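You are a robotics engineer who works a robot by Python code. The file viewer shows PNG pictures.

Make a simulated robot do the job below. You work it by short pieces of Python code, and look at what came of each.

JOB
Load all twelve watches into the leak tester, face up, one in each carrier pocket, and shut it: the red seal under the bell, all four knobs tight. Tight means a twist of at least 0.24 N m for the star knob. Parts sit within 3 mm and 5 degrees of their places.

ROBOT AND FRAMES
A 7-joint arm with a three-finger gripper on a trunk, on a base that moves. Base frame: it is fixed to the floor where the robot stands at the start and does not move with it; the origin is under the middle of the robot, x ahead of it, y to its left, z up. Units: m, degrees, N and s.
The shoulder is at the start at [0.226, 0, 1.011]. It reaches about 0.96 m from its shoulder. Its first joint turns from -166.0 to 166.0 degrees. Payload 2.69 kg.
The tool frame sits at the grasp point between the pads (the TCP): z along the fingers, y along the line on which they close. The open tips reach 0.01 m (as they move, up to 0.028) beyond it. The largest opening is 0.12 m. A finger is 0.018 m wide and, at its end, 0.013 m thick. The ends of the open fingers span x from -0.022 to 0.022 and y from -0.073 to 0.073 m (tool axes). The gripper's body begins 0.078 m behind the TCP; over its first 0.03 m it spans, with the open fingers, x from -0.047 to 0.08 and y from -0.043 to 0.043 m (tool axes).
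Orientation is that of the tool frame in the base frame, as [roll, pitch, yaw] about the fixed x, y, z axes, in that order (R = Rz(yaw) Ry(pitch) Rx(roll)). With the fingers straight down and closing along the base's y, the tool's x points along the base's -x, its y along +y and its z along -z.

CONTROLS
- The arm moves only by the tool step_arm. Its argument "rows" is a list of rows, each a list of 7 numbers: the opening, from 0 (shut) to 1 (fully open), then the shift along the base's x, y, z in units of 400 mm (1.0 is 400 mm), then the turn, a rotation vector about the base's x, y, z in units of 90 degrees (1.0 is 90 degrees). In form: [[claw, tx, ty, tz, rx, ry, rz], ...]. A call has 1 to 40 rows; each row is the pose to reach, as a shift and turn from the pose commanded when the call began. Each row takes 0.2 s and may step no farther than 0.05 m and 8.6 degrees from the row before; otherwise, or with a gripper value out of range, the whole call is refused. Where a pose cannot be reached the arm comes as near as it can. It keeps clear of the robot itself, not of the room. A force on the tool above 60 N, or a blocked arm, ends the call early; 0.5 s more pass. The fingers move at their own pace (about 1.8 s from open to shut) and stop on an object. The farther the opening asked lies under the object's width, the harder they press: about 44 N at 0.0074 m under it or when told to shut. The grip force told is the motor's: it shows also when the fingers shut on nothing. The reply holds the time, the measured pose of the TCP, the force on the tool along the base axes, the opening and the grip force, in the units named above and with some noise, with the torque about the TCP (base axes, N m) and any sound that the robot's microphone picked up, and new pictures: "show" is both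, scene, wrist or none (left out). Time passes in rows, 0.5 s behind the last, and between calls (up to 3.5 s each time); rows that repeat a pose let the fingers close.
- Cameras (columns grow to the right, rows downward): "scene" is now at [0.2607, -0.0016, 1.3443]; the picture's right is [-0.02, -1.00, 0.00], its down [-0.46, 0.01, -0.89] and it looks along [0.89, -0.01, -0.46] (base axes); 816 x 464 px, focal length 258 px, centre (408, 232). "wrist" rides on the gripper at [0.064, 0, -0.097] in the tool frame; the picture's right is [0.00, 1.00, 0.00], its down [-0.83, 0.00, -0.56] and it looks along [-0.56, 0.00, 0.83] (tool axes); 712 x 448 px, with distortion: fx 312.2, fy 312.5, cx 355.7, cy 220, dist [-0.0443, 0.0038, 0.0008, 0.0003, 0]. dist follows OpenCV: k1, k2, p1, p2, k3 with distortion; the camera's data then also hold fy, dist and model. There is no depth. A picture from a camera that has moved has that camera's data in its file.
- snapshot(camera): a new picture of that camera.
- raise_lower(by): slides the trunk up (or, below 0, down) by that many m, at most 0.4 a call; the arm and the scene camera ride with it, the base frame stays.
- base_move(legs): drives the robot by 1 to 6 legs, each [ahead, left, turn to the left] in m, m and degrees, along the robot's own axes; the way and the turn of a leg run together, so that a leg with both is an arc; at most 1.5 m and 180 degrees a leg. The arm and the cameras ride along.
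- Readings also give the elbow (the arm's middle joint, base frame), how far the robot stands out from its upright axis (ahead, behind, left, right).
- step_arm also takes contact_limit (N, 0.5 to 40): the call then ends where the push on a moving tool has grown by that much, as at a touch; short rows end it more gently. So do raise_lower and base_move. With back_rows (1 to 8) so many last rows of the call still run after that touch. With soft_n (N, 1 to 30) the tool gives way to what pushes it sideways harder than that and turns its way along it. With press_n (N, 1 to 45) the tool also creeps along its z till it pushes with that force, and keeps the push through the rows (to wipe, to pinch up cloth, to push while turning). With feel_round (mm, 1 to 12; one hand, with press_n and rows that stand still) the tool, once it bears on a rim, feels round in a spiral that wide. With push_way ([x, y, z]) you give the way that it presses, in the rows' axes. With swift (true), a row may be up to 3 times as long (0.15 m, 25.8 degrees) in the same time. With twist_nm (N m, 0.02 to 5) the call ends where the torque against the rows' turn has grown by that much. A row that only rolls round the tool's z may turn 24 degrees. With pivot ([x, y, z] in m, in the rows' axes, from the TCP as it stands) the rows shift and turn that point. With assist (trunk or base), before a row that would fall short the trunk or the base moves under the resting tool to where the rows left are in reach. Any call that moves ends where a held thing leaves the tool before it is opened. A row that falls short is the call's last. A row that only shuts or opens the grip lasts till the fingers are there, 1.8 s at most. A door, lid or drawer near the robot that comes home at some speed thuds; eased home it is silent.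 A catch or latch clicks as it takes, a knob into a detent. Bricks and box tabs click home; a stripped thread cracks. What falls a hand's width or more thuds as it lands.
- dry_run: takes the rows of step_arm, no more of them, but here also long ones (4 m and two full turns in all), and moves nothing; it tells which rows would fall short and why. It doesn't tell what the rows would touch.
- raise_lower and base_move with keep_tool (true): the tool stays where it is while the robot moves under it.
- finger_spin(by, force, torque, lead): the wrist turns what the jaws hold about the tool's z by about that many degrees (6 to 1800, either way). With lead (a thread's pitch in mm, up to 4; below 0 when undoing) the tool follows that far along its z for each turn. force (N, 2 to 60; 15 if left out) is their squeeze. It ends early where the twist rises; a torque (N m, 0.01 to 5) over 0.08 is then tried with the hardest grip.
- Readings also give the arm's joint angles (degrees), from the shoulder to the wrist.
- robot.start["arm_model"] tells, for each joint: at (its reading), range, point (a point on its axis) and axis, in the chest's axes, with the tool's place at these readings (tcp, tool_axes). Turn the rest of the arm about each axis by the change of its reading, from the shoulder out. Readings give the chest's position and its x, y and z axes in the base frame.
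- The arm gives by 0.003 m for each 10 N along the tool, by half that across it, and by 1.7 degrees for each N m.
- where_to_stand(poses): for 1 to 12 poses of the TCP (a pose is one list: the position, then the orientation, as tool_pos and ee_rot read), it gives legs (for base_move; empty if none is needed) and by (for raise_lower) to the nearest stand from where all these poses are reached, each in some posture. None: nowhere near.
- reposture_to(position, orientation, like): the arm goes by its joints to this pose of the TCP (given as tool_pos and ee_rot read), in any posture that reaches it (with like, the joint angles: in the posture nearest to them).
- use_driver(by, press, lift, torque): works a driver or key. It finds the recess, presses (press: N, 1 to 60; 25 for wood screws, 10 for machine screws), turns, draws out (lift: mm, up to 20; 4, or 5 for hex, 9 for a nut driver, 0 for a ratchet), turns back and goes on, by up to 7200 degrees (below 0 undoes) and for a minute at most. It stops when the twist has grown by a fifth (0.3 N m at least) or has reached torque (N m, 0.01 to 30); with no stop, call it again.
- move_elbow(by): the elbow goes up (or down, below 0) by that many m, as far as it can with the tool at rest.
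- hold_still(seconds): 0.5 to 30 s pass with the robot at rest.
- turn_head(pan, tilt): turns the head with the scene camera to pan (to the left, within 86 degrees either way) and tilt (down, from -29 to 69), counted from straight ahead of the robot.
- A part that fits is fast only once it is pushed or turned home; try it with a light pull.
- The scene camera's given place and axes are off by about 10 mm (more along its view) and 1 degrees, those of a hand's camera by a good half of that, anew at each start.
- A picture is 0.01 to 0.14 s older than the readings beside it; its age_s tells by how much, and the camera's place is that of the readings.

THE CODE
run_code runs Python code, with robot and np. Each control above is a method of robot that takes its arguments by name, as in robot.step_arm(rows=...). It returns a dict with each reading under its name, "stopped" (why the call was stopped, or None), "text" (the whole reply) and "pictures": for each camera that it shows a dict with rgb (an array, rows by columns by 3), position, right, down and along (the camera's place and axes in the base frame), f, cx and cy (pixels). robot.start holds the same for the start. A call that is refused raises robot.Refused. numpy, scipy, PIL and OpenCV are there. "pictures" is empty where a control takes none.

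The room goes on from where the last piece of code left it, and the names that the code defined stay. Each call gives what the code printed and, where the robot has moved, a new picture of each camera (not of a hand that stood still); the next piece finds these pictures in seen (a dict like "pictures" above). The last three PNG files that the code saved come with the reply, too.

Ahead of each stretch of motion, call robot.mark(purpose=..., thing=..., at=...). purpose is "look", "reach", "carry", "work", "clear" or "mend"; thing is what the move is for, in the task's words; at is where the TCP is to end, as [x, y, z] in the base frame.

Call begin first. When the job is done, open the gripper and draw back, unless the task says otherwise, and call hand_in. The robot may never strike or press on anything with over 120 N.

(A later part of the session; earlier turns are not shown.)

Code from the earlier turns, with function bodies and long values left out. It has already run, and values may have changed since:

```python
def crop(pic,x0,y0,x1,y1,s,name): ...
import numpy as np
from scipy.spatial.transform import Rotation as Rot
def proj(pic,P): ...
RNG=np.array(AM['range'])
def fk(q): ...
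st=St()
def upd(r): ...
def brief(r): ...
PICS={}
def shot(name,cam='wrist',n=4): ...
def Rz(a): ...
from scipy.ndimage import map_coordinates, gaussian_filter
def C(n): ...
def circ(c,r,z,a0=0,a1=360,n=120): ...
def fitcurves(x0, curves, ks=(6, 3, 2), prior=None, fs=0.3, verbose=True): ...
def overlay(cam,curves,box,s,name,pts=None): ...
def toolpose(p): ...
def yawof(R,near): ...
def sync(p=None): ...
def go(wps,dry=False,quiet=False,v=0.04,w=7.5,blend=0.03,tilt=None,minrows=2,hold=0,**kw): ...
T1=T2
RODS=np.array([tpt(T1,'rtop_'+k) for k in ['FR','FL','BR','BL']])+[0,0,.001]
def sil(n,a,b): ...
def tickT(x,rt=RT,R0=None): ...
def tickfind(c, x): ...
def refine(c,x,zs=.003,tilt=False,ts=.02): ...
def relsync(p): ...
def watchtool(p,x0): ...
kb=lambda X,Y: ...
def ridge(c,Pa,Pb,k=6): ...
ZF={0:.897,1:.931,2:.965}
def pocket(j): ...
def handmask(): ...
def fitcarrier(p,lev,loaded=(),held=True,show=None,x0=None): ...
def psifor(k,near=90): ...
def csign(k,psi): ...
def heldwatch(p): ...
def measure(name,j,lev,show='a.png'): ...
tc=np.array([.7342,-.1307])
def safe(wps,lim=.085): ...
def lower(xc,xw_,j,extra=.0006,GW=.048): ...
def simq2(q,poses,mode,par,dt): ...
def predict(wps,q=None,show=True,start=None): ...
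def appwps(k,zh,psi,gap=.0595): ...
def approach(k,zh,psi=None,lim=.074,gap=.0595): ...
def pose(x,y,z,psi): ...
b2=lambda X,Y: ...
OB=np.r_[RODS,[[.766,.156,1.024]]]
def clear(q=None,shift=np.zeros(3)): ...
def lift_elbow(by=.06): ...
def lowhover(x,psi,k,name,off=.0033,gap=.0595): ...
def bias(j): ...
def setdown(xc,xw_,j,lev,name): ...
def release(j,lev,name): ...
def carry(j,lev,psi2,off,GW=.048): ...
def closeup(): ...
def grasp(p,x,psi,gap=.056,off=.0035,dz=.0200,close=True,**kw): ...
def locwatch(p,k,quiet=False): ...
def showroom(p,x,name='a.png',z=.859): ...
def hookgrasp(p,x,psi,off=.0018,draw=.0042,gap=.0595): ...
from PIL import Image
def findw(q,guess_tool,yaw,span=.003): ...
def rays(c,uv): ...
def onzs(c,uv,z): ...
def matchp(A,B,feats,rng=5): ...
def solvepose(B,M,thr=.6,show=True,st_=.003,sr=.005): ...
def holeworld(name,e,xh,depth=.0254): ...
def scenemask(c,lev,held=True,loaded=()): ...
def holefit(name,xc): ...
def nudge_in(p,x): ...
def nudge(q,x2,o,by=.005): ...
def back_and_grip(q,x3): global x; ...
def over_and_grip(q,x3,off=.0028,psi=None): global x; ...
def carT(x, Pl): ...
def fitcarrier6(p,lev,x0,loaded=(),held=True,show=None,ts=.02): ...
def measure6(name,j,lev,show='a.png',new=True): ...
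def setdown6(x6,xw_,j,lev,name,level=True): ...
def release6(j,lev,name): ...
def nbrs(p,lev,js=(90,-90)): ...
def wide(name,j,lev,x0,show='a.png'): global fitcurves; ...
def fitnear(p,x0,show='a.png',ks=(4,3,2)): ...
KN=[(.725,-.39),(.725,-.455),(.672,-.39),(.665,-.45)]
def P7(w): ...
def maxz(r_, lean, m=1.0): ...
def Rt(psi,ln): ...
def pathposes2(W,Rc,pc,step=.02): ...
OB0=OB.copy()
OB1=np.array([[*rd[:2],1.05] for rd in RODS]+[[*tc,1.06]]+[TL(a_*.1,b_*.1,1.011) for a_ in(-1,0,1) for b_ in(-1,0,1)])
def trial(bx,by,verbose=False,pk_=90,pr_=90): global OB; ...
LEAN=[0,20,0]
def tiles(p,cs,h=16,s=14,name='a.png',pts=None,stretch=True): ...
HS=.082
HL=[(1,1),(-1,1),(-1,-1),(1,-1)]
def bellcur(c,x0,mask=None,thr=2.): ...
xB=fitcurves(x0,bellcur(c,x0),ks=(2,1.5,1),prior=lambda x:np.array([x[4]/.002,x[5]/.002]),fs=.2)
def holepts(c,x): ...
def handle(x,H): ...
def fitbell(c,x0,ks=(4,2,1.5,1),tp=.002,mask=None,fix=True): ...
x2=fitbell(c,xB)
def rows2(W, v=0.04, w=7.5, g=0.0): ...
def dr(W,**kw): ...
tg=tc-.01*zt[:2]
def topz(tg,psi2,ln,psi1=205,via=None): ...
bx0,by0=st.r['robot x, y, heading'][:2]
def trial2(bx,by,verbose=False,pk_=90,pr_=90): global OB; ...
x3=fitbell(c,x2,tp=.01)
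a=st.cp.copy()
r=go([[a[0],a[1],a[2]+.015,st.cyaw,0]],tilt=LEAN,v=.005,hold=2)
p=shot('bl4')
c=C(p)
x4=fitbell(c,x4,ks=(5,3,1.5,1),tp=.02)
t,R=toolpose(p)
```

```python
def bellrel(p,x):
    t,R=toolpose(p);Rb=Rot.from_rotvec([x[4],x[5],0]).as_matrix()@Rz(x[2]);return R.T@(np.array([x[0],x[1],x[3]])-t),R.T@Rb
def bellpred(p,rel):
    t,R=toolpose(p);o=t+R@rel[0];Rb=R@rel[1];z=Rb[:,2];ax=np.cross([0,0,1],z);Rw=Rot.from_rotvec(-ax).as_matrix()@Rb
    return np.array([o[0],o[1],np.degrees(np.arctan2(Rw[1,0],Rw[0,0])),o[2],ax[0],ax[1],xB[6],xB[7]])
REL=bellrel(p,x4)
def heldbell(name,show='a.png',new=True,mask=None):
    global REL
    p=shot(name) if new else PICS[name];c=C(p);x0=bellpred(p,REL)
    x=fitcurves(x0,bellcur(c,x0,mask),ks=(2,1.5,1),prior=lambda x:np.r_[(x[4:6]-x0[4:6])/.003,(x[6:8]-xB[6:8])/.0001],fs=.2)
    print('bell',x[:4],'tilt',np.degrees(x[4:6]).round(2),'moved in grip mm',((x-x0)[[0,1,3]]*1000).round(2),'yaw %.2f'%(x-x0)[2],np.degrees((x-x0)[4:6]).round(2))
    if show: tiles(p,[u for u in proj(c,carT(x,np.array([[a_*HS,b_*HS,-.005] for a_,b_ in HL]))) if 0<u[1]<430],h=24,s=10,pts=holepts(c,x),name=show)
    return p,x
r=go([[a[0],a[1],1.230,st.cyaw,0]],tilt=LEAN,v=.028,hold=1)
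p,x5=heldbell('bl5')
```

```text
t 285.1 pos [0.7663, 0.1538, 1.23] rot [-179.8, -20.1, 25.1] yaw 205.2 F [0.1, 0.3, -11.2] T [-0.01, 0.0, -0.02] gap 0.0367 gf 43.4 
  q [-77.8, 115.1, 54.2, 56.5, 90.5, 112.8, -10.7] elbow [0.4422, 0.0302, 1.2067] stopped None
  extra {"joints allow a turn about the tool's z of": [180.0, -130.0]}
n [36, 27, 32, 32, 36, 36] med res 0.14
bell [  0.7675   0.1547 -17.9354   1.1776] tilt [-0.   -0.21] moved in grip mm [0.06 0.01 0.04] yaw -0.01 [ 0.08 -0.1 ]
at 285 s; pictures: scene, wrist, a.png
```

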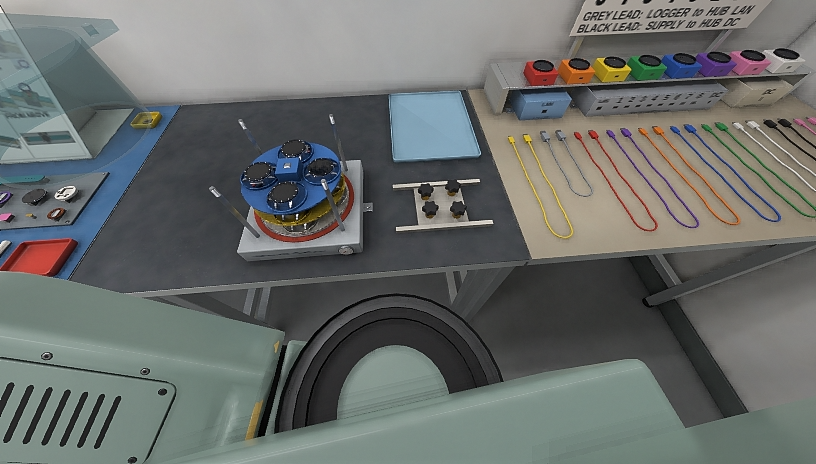

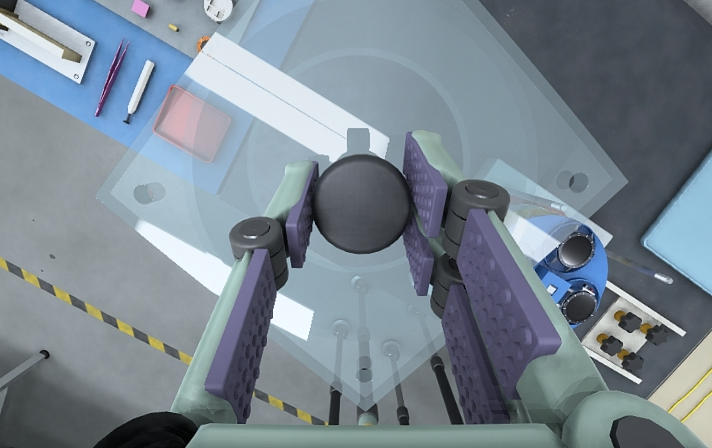

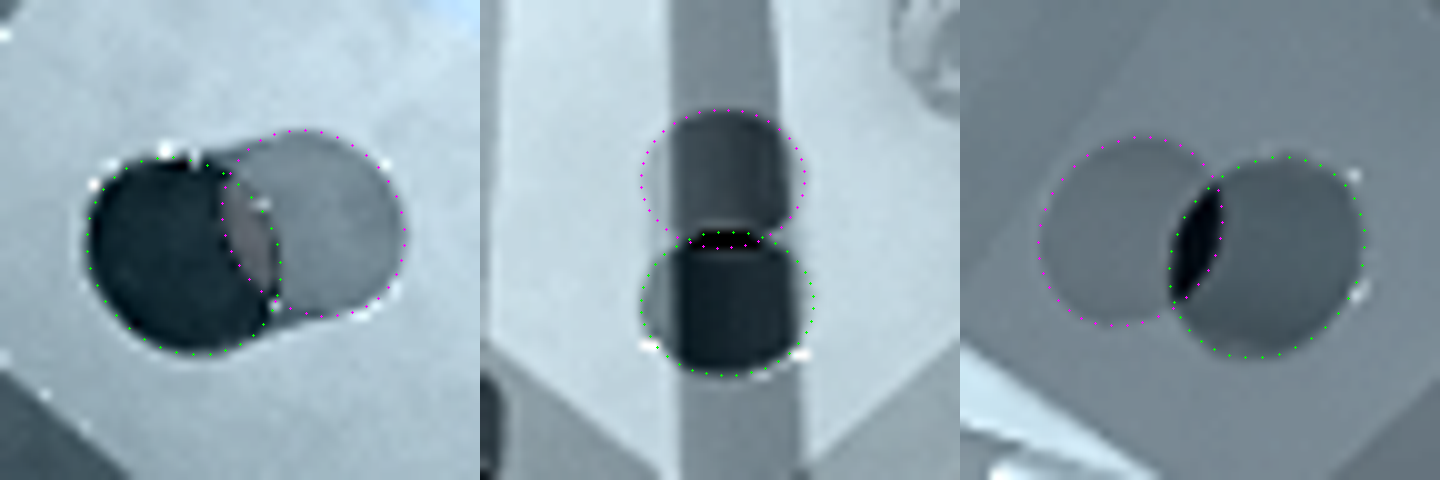

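```python
r=upd(robot.base_move(legs=[[-.087,-.086,0]]));brief(r);print(r['robot x, y, heading'])
p,x5=heldbell('bl6');sync(p);print(st.cp,st.cyaw)
def belltarget(p,x,cen,yaw,ztop):
    # the TCP place and hand yaw that bring the bell from pose x to the wanted one
    t,R=toolpose(p);dy=yaw-x[2];off=Rz(dy)@(t-np.array([x[0],x[1],x[3]]));return np.r_[cen,ztop]+off,yawof(R,st.cyaw)+dy
tp_,ps_=belltarget(p,x5,tc,T1['yaw'],x5[3]-.008);print(tp_,ps_)
print(dr([[*tp_,ps_,20],[*tp_[:2],1.06,ps_,20]]))
```

```text
t 286.8 pos [0.6788, 0.066, 1.2291] rot [-179.8, -20.2, 25.0] yaw 205.1 F [0.5, -0.9, -9.9] T [0.0, 0.05, 0.04] gap 0.0367 gf 43.7 
  q [-77.7, 115.1, 54.3, 56.4, 90.5, 112.7, -10.7] elbow [0.3575, -0.0552, 1.2059] stopped None
[0.0331, -0.3599, 0.6]
n [34, 28, 32, 31, 36, 29] med res 0.14
bell [  0.6815   0.0667 -18.0211   1.1785] tilt [ 0.01 -0.13] moved in grip mm [0.06 0.01 0.03] yaw -0.01 [ 0.07 -0.06]
[0.6788 0.0655 1.2307] 205.02183297268078
[ 0.7318 -0.1324  1.2227] 217.68189923915114
every row is in reach
at 287 s; pictures: scene, wrist, a.png
```

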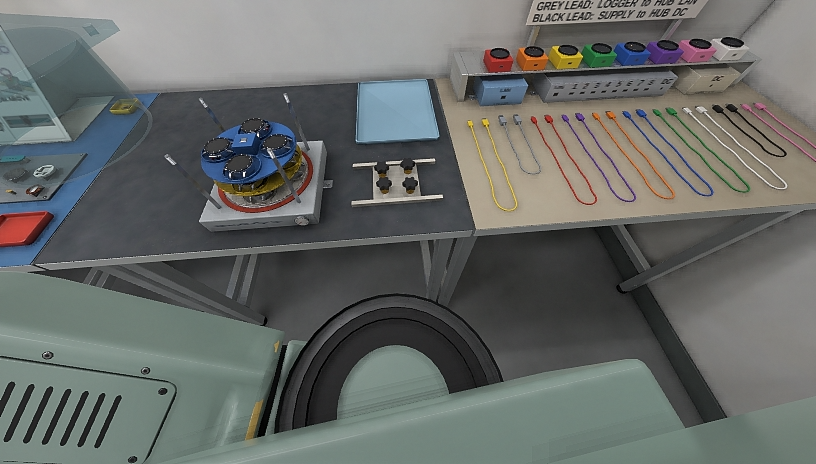

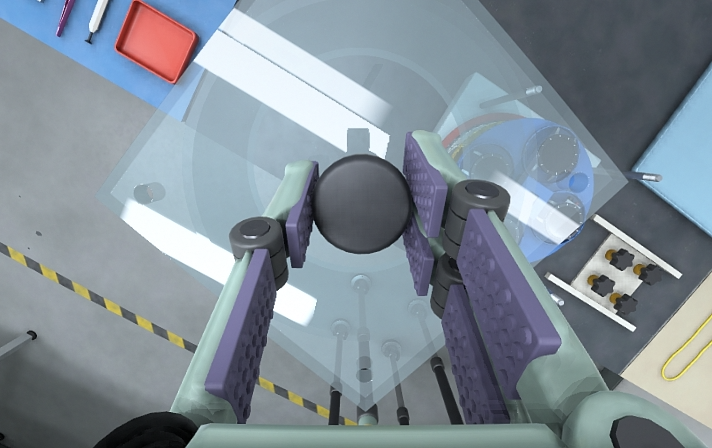

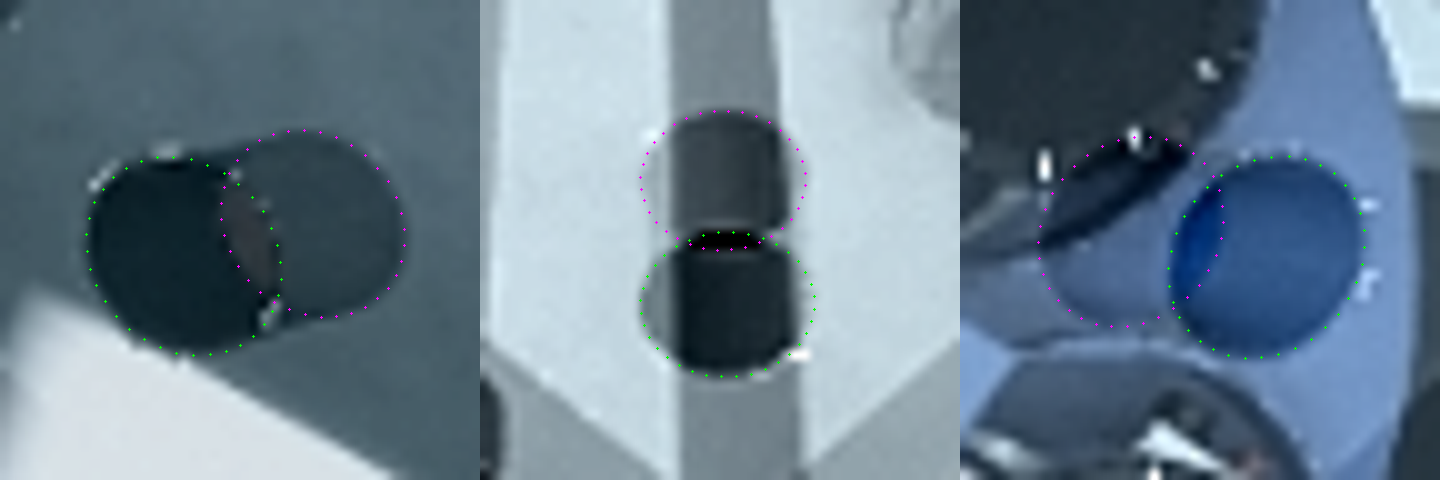

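```python
p=PICS['bl5'];c=C(p);xx=bellpred(p,REL);Ig=c['rgb'].astype(float).mean(2)
for zz in(-.0113,-.118):
    rr=np.arange(.08,.115,.0004);prof=[]
    for r_ in rr:
        P_=carT(xx,circ([0,0],r_,zz,-20,110,200));uv=proj(c,P_);ok=(uv[:,1]>3)&(uv[:,1]<420)&(uv[:,0]>3)&(uv[:,0]<708)
        prof.append(map_coordinates(Ig,[uv[:,1],uv[:,0]],order=1,mode='nearest'))
    prof=np.array(prof);g=np.median(np.diff(prof,axis=0),1);i=np.argsort(-np.abs(g))[:8];print(zz,[(round(rr[k_]+.0002,4),round(g[k_],1)) for k_ in sorted(i)])
overlay(c,[carT(xx,np.r_[circ([0,0],.094,-.118,n=90),circ([0,0],.101,-.118,n=90)]),carT(xx,np.r_[circ([0,0],.094,-.0113,n=90),circ([0,0],.101,-.0113,n=90)])],(90,0,640,420),2.5,'a.png')
```

```text
-0.0113 [(np.float64(0.0898), np.float64(-0.1)), (np.float64(0.0902), np.float64(-0.1)), (np.float64(0.0906), np.float64(-0.1)), (np.float64(0.0918), np.float64(-0.1)), (np.float64(0.0922), np.float64(-0.1)), (np.float64(0.0994), np.float64(-0.1)), (np.float64(0.0998), np.float64(-0.2)), (np.float64(0.1082), np.float64(-0.1))]
-0.118 [(np.float64(0.0934), np.float64(1.6)), (np.float64(0.0938), np.float64(3.0)), (np.float64(0.0942), np.float64(2.3)), (np.float64(0.0946), np.float64(0.4)), (np.float64(0.0994), np.float64(-1.4)), (np.float64(0.0998), np.float64(-1.9)), (np.float64(0.1002), np.float64(-1.2)), (np.float64(0.1006), np.float64(-0.3))]
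at 287 s; pictures: a.png
```

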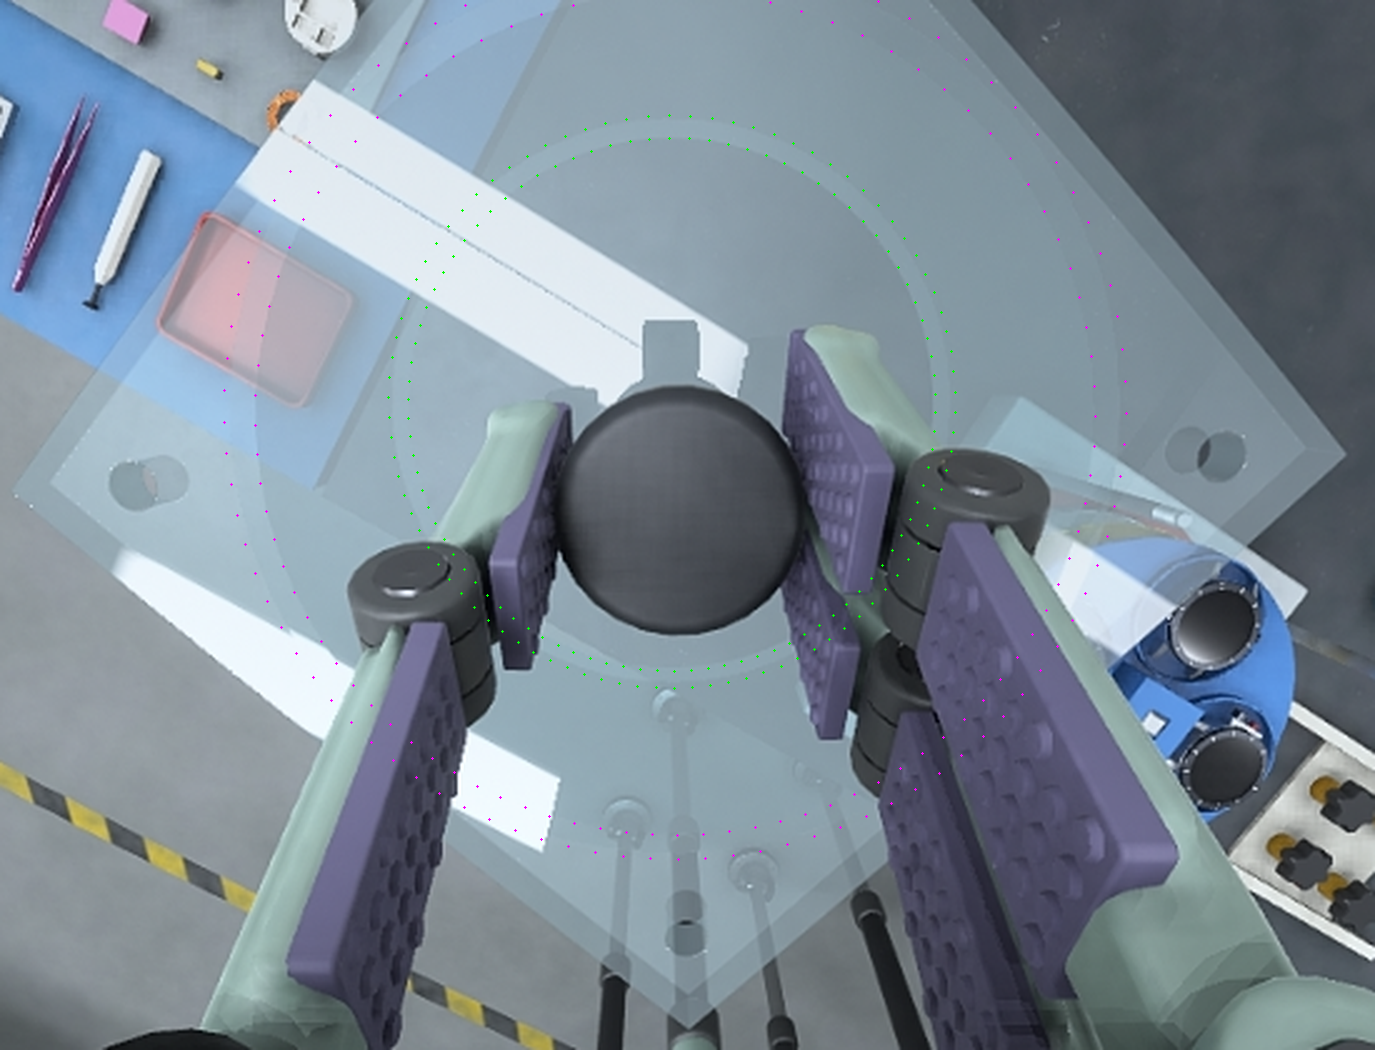

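```python
z2=tp_[2]-(x5[3]-.008-1.118)
r=go([[*tp_[:2],1.228,ps_,0],[*tp_[:2],z2,ps_,0]],tilt=LEAN,v=.025,blend=.01,hold=1)
p,x6b=heldbell('bl7');c=C(p)
tops=np.array([[*rd[:2],1.0277] for rd in RODS]);print(proj(c,tops))
overlay(c,[np.concatenate([circ(rd,.004,z_,n=16) for rd in RODS for z_ in(1.0262,)]),circ(tc,.0905,ZF[2],n=120)],(60,0,680,440),2.4,'b.png')
```

```text
t 290.6 pos [0.7316, -0.1316, 1.1693] rot [-180.0, -20.1, 37.6] yaw 217.6 F [0.1, 0.1, -12.1] T [-0.02, 0.03, -0.05] gap 0.0367 gf 43.4 
  q [-71.8, 113.2, 57.6, 87.1, 84.3, 111.2, -57.7] elbow [0.3861, -0.0622, 1.1953] stopped None
  extra {"joints allow a turn about the tool's z of": [230.0, -110.0]}
n [34, 26, 36, 36, 36, 28] med res 0.19
bell [ 0.7331 -0.13   -5.555   1.1168] tilt [-0.17 -0.25] moved in grip mm [ 0.04  0.01 -0.02] yaw -0.01 [ 0.13 -0.03]
[[361.9082 303.2953]
 [214.4173 176.8098]
 [502.0064 167.7152]
 [353.449   11.1124]]
at 291 s; pictures: scene, wrist, a.png, b.png
```

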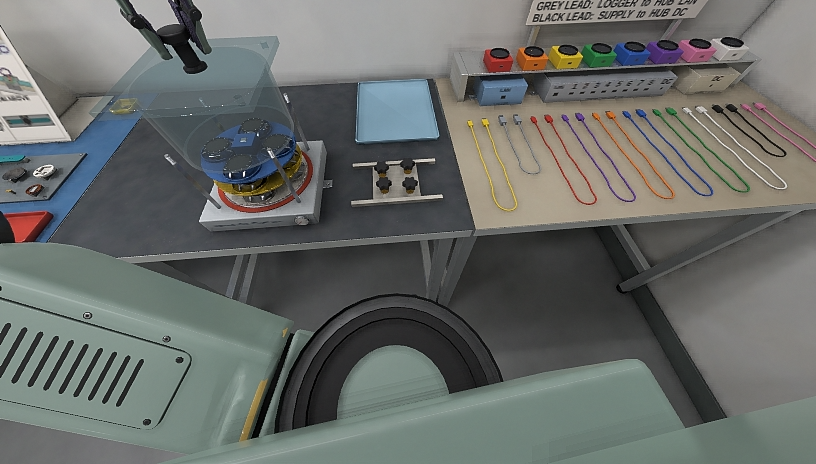

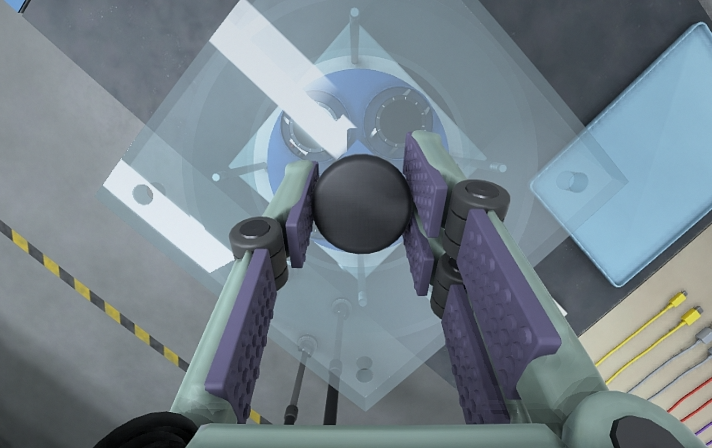

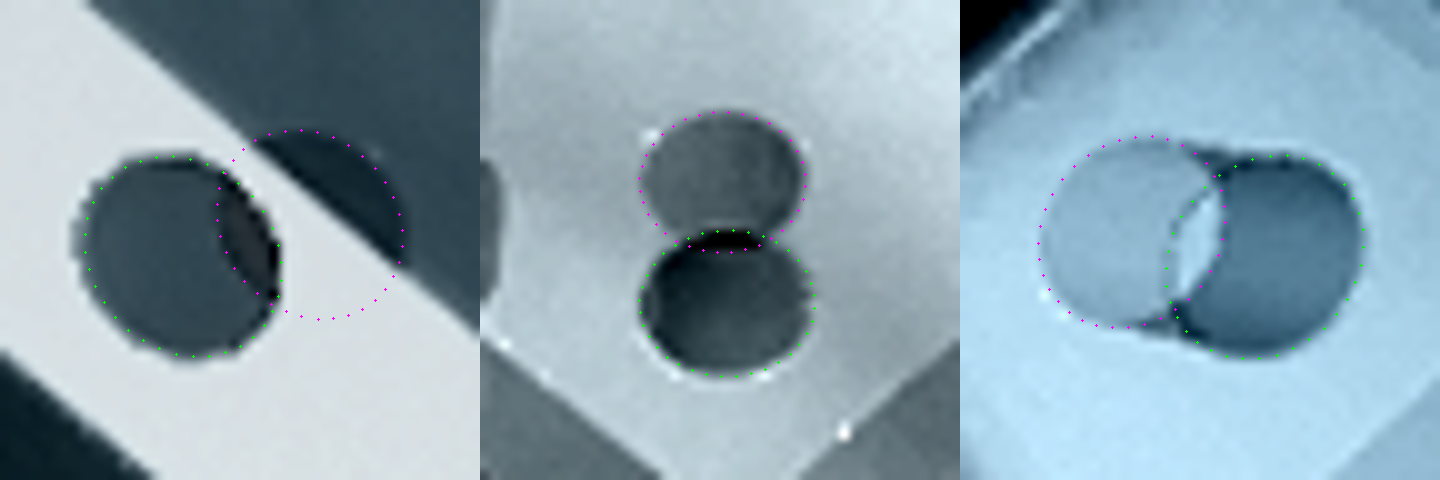

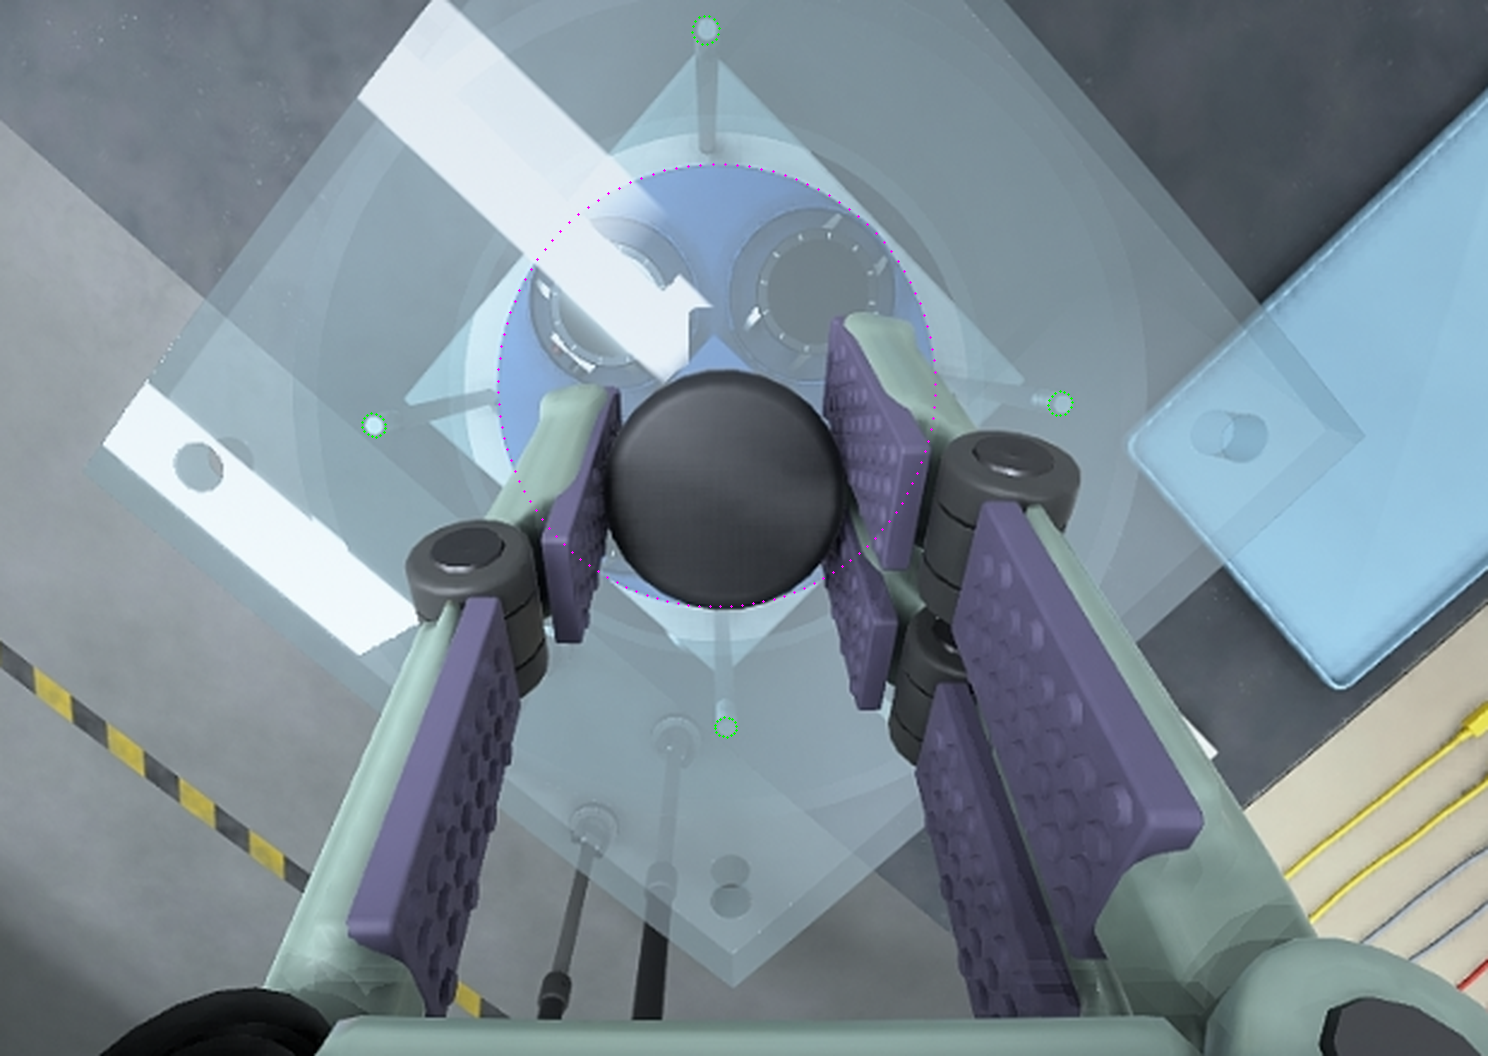

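```python
def rodfit(p,x0=None,show='a.png',h=12,s=14,ks=(2,1.5,1),zprior=.002):
    c=C(p);Ig=c['rgb'].astype(float).mean(2);x0=np.array([*tc,T1['yaw'],1.0277,0,0,.003]) if x0 is None else x0;cur=[];cs=[]
    for a_,b_ in HL:
        u=proj(c,carT(x0,np.array([[a_*HS,b_*HS,0]])))[0]
        if not(6<u[0]<706 and 6<u[1]<415): continue
        cs.append(u);cur.append((c,Ig,lambda x,a_=a_,b_=b_:(carT(x,circ([a_*HS,b_*HS],x[6],0,n=24)),carT(x,circ([a_*HS,b_*HS],x[6]-.001,0,n=24))),1,2.))
    x=fitcurves(x0,cur,ks=ks,prior=lambda x:np.array([x[4]/.002,x[5]/.002,(x[3]-x0[3])/zprior,(x[6]-.003)/.0003]),fs=.2)
    print('rods',x[:4],np.degrees(x[4:6]).round(2),x[6].round(4))
    if show: tiles(p,cs,h=h,s=s,pts=[proj(c,np.concatenate([carT(x,circ([a_*HS,b_*HS],x[6],0,n=24)) for a_,b_ in HL]))],name=show)
    return x
xr=rodfit(p);print('rods - bell',(xr[:2]-x6b[:2])*1000,xr[2]-x6b[2],'plate underside over the tops',(x6b[3]-x6b[7]-xr[3])*1000)
```

```text
n [24, 24, 24, 24] med res 0.09
rods [ 0.7336 -0.1307 -5.3822  1.0272] [-0.07 -0.14] 0.003
rods - bell [ 0.4543 -0.7012] 0.17287917951999354 plate underside over the tops 78.48512238240035
at 291 s; pictures: a.png
```

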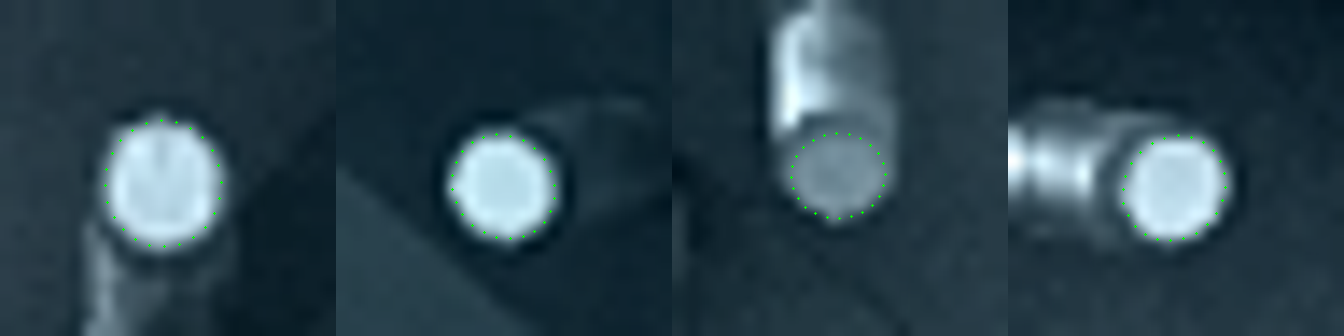

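```python
a=st.cp+np.r_[xr[:2]-x6b[:2],0];ps=st.cyaw+xr[2]-x6b[2]
r=go([[a[0],a[1],a[2]-.012,ps,0],[a[0],a[1],a[2]-.072,ps,0]],tilt=LEAN,v=.005,blend=.003,contact_limit=6)
p,x7b=heldbell('bl8',show='b.png');xr2=rodfit(p,h=18,s=10,ks=(4,2,1))
print('rods - bell',(xr2[:2]-x7b[:2])*1000,xr2[2]-x7b[2],'plate underside over the tops',(x7b[3]-x7b[7]-xr2[3])*1000)
```

```text
t 294.3 pos [0.7325, -0.1322, 1.0978] rot [-180.0, -19.9, 38.1] yaw 218.1 F [-0.5, 0.1, -11.1] T [0.0, 0.03, 0.01] gap 0.0367 gf 44.0 
  q [-75.6, 108.5, 62.8, 97.4, 85.5, 104.7, -62.7] elbow [0.3717, -0.0415, 1.1653] stopped None
  extra {"joints allow a turn about the tool's z of": [230.0, -110.0]}
n [36, 14, 36, 35, 36, 33] med res 0.18
bell [ 0.7341 -0.1308 -5.0303  1.0445] tilt [-0.13 -0.01] moved in grip mm [ 0.12 -0.08  0.07] yaw -0.04 [0.21 0.05]
n [7, 20, 24] med res 0.10
rods [ 0.7337 -0.1301 -5.4192  1.0274] [-0.06  0.03] 0.003
rods - bell [-0.3885  0.6841] -0.38897687955103155 plate underside over the tops 5.9514928116219945
at 294 s; pictures: scene, wrist, b.png, a.png
```

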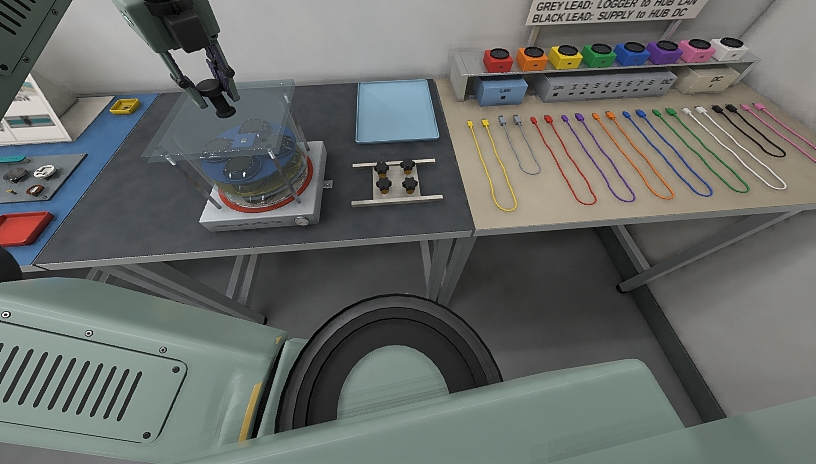

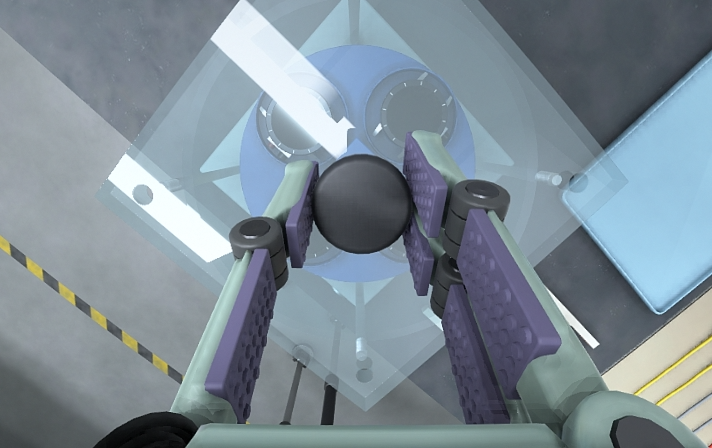

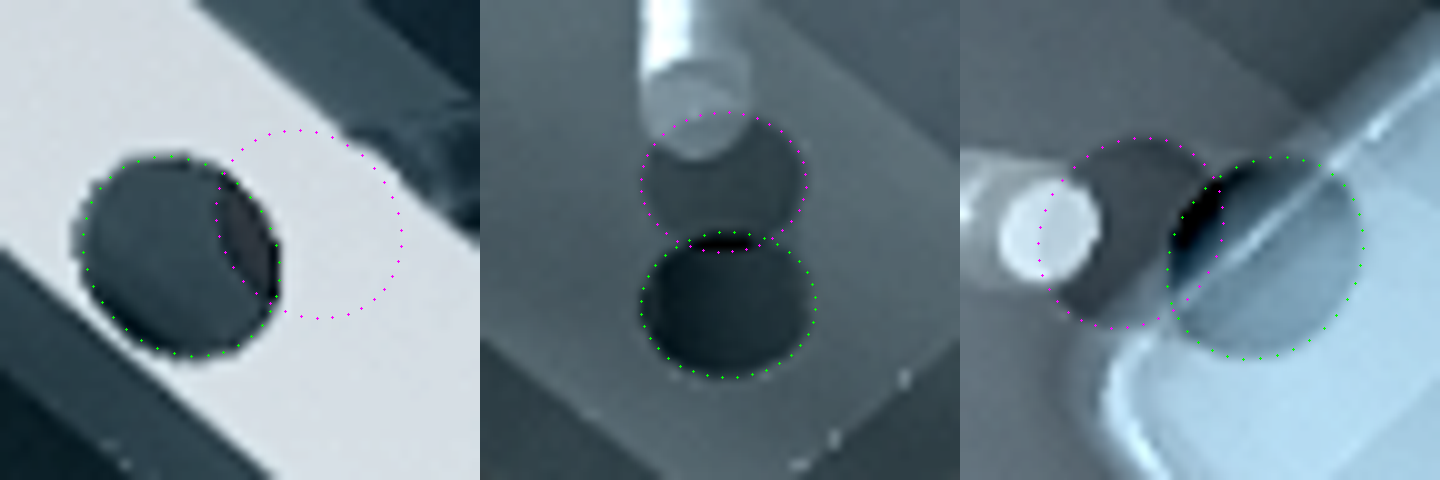

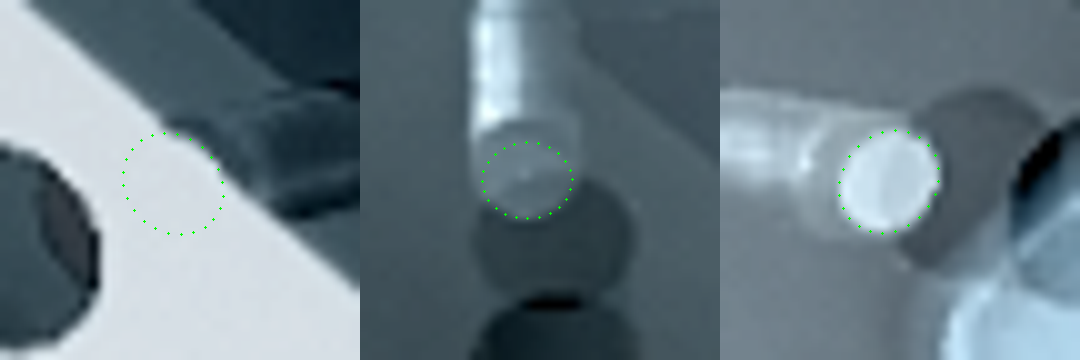

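```python
a=st.cp+np.r_[(xr2[:2]-x7b[:2])*.9,0];ps=st.cyaw+(xr2[2]-x7b[2])*.9
r=go([[a[0],a[1],a[2]-.002,ps,0],[a[0],a[1],a[2]-.0385,ps,0]],tilt=LEAN,v=.003,blend=.0006,hold=2,contact_limit=13)
p,x8b=heldbell('bl9',show='b.png')
s=shot('sbl9','scene');crop(s,120,60,360,250,6,'c.png')
```

```text
t 297.9 pos [0.7312, -0.133, 1.0637] rot [-179.8, -20.0, 37.4] yaw 217.5 F [3.4, -0.5, -0.7] T [0.08, 0.13, 0.0] gap 0.0367 gf 43.6 
  q [-76.8, 105.8, 65.1, 101.3, 87.5, 102.3, -63.8] elbow [0.3687, -0.0352, 1.1469] stopped None
  extra {'mean force': [2.03, -0.71, -0.75], "joints allow a turn about the tool's z of": [230.0, -100.0]}
n [28, 19, 27, 31, 31, 28] med res 0.18
bell [ 0.7328 -0.1307 -5.5682  1.0115] tilt [-0.08  0.09] moved in grip mm [ 0.1  -0.04  0.23] yaw -0.04 [0.05 0.08]
at 298 s; pictures: scene, wrist, b.png, c.png
```

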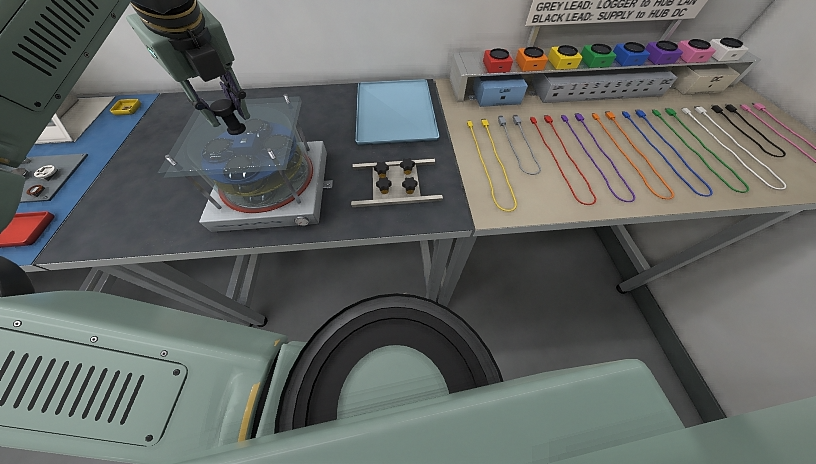

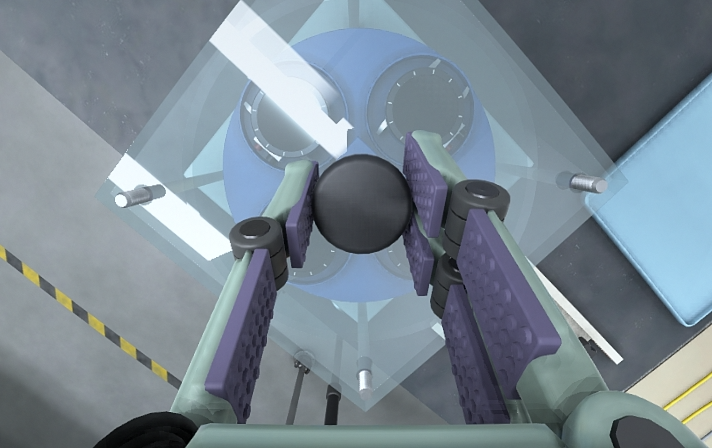

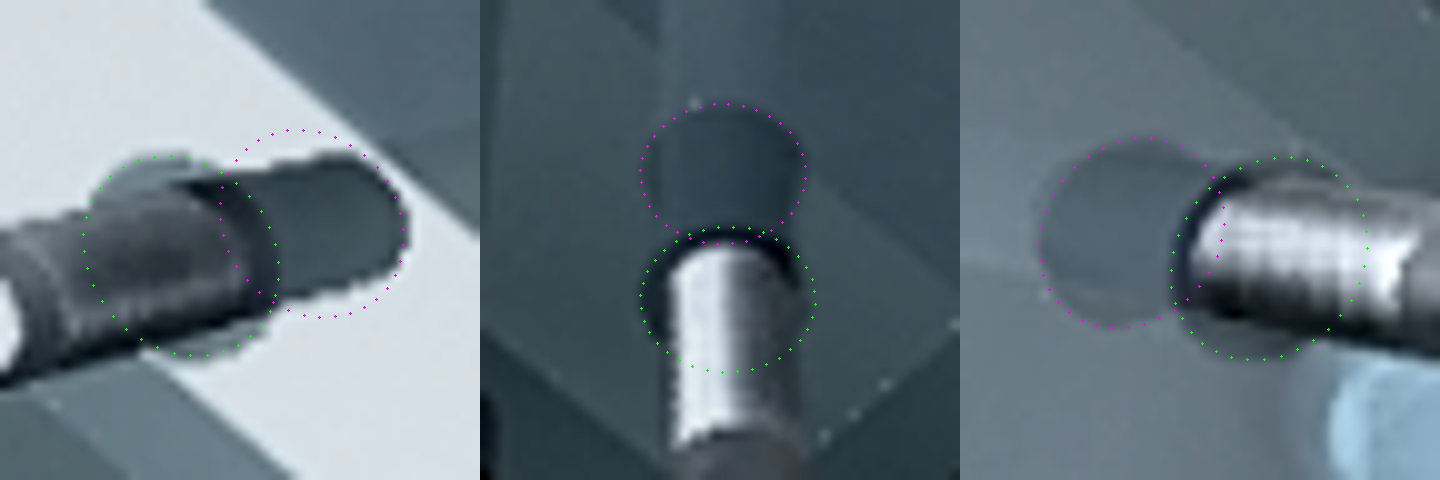

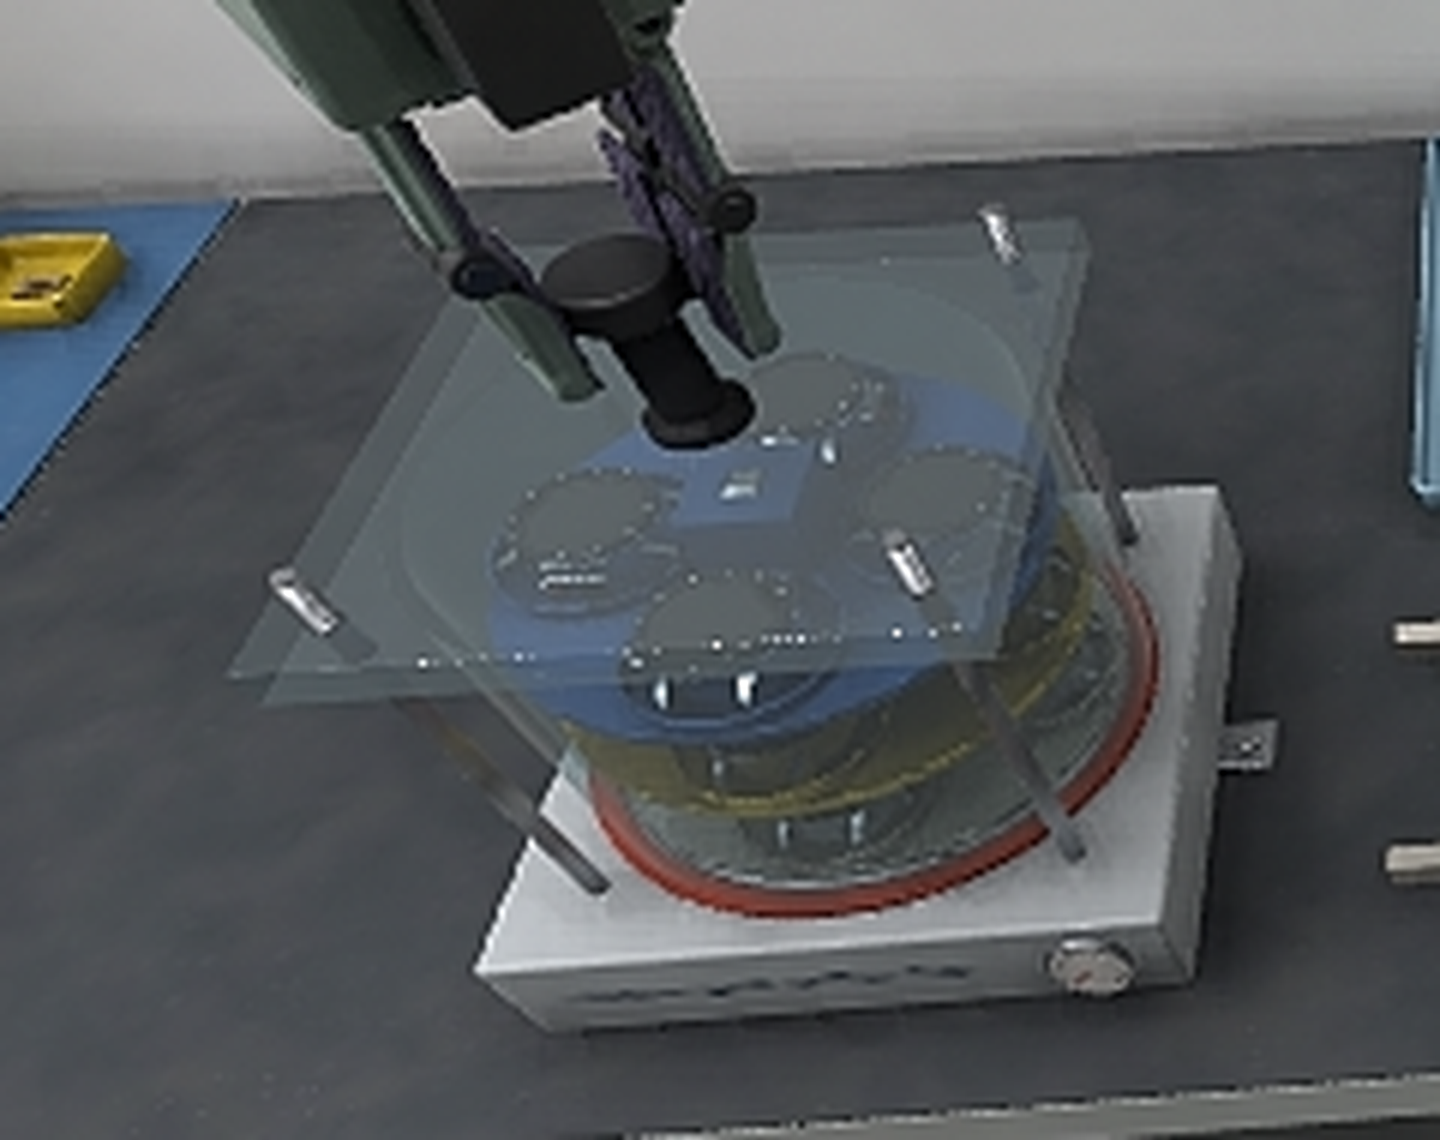

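```python
robot.mark(purpose='clear',thing='bell',at=list(st.cp-.06*st.cR[:,2]))
r=go([[*st.cp,st.cyaw,.052]],tilt=LEAN,minrows=1)
p,x9b=heldbell('bl10',show=None);xr3=rodfit(p,h=18,s=10,ks=(5,3,1.5),show=None);print('rod tops over plate',(xr3[3]-x9b[3])*1000,(xr3[:3]-x9b[:3])*[1000,1000,1])
W=Image.new('RGB',(1500,1400))
W.paste(Image.fromarray(PICS['w5']['rgb'][20:320,460:712]).resize((756,900),Image.LANCZOS),(0,0))
W.paste(Image.fromarray(PICS['w27']['rgb'][20:180,550:712]).resize((729,720),Image.LANCZOS),(760,0))
W.paste(Image.fromarray(PICS['w3']['rgb'][35:165,420:570]).resize((577,500),Image.LANCZOS),(0,900))
W.paste(Image.fromarray(PICS['top12']['rgb'][0:115,580:712]).resize((735,640),Image.LANCZOS),(760,730))
W.save('a.png')
s=shot('sk0','scene',n=8);crop(s,345,150,450,215,12,'b.png')
```

```text
t 300.2 pos [0.7309, -0.1331, 1.064] rot [-179.8, -19.8, 37.4] yaw 217.5 F [0.7, -0.9, 0.1] T [0.01, -0.01, -0.03] gap 0.0515 gf 0.1 
  q [-76.8, 105.8, 65.1, 101.3, 87.4, 102.3, -63.8] elbow [0.3656, -0.0363, 1.1504] stopped None
  extra {'mean force': [0.15, 0.18, -1.67], "joints allow a turn about the tool's z of": [230.0, -100.0]}
n [28, 19, 30, 33, 31, 30] med res 0.21
bell [ 0.732  -0.1307 -5.4839  1.0116] tilt [-0.05 -0.04] moved in grip mm [-0.35  0.01 -0.02] yaw 0.07 [ 0.11 -0.07]
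n [24, 22, 24] med res 0.18
rods [ 0.7327 -0.1302 -5.3609  1.0279] [-0.11  0.  ] 0.003
rod tops over plate 16.298617584690422 [0.6936 0.4414 0.123 ]
at 300 s; pictures: scene, wrist, a.png, b.png
```

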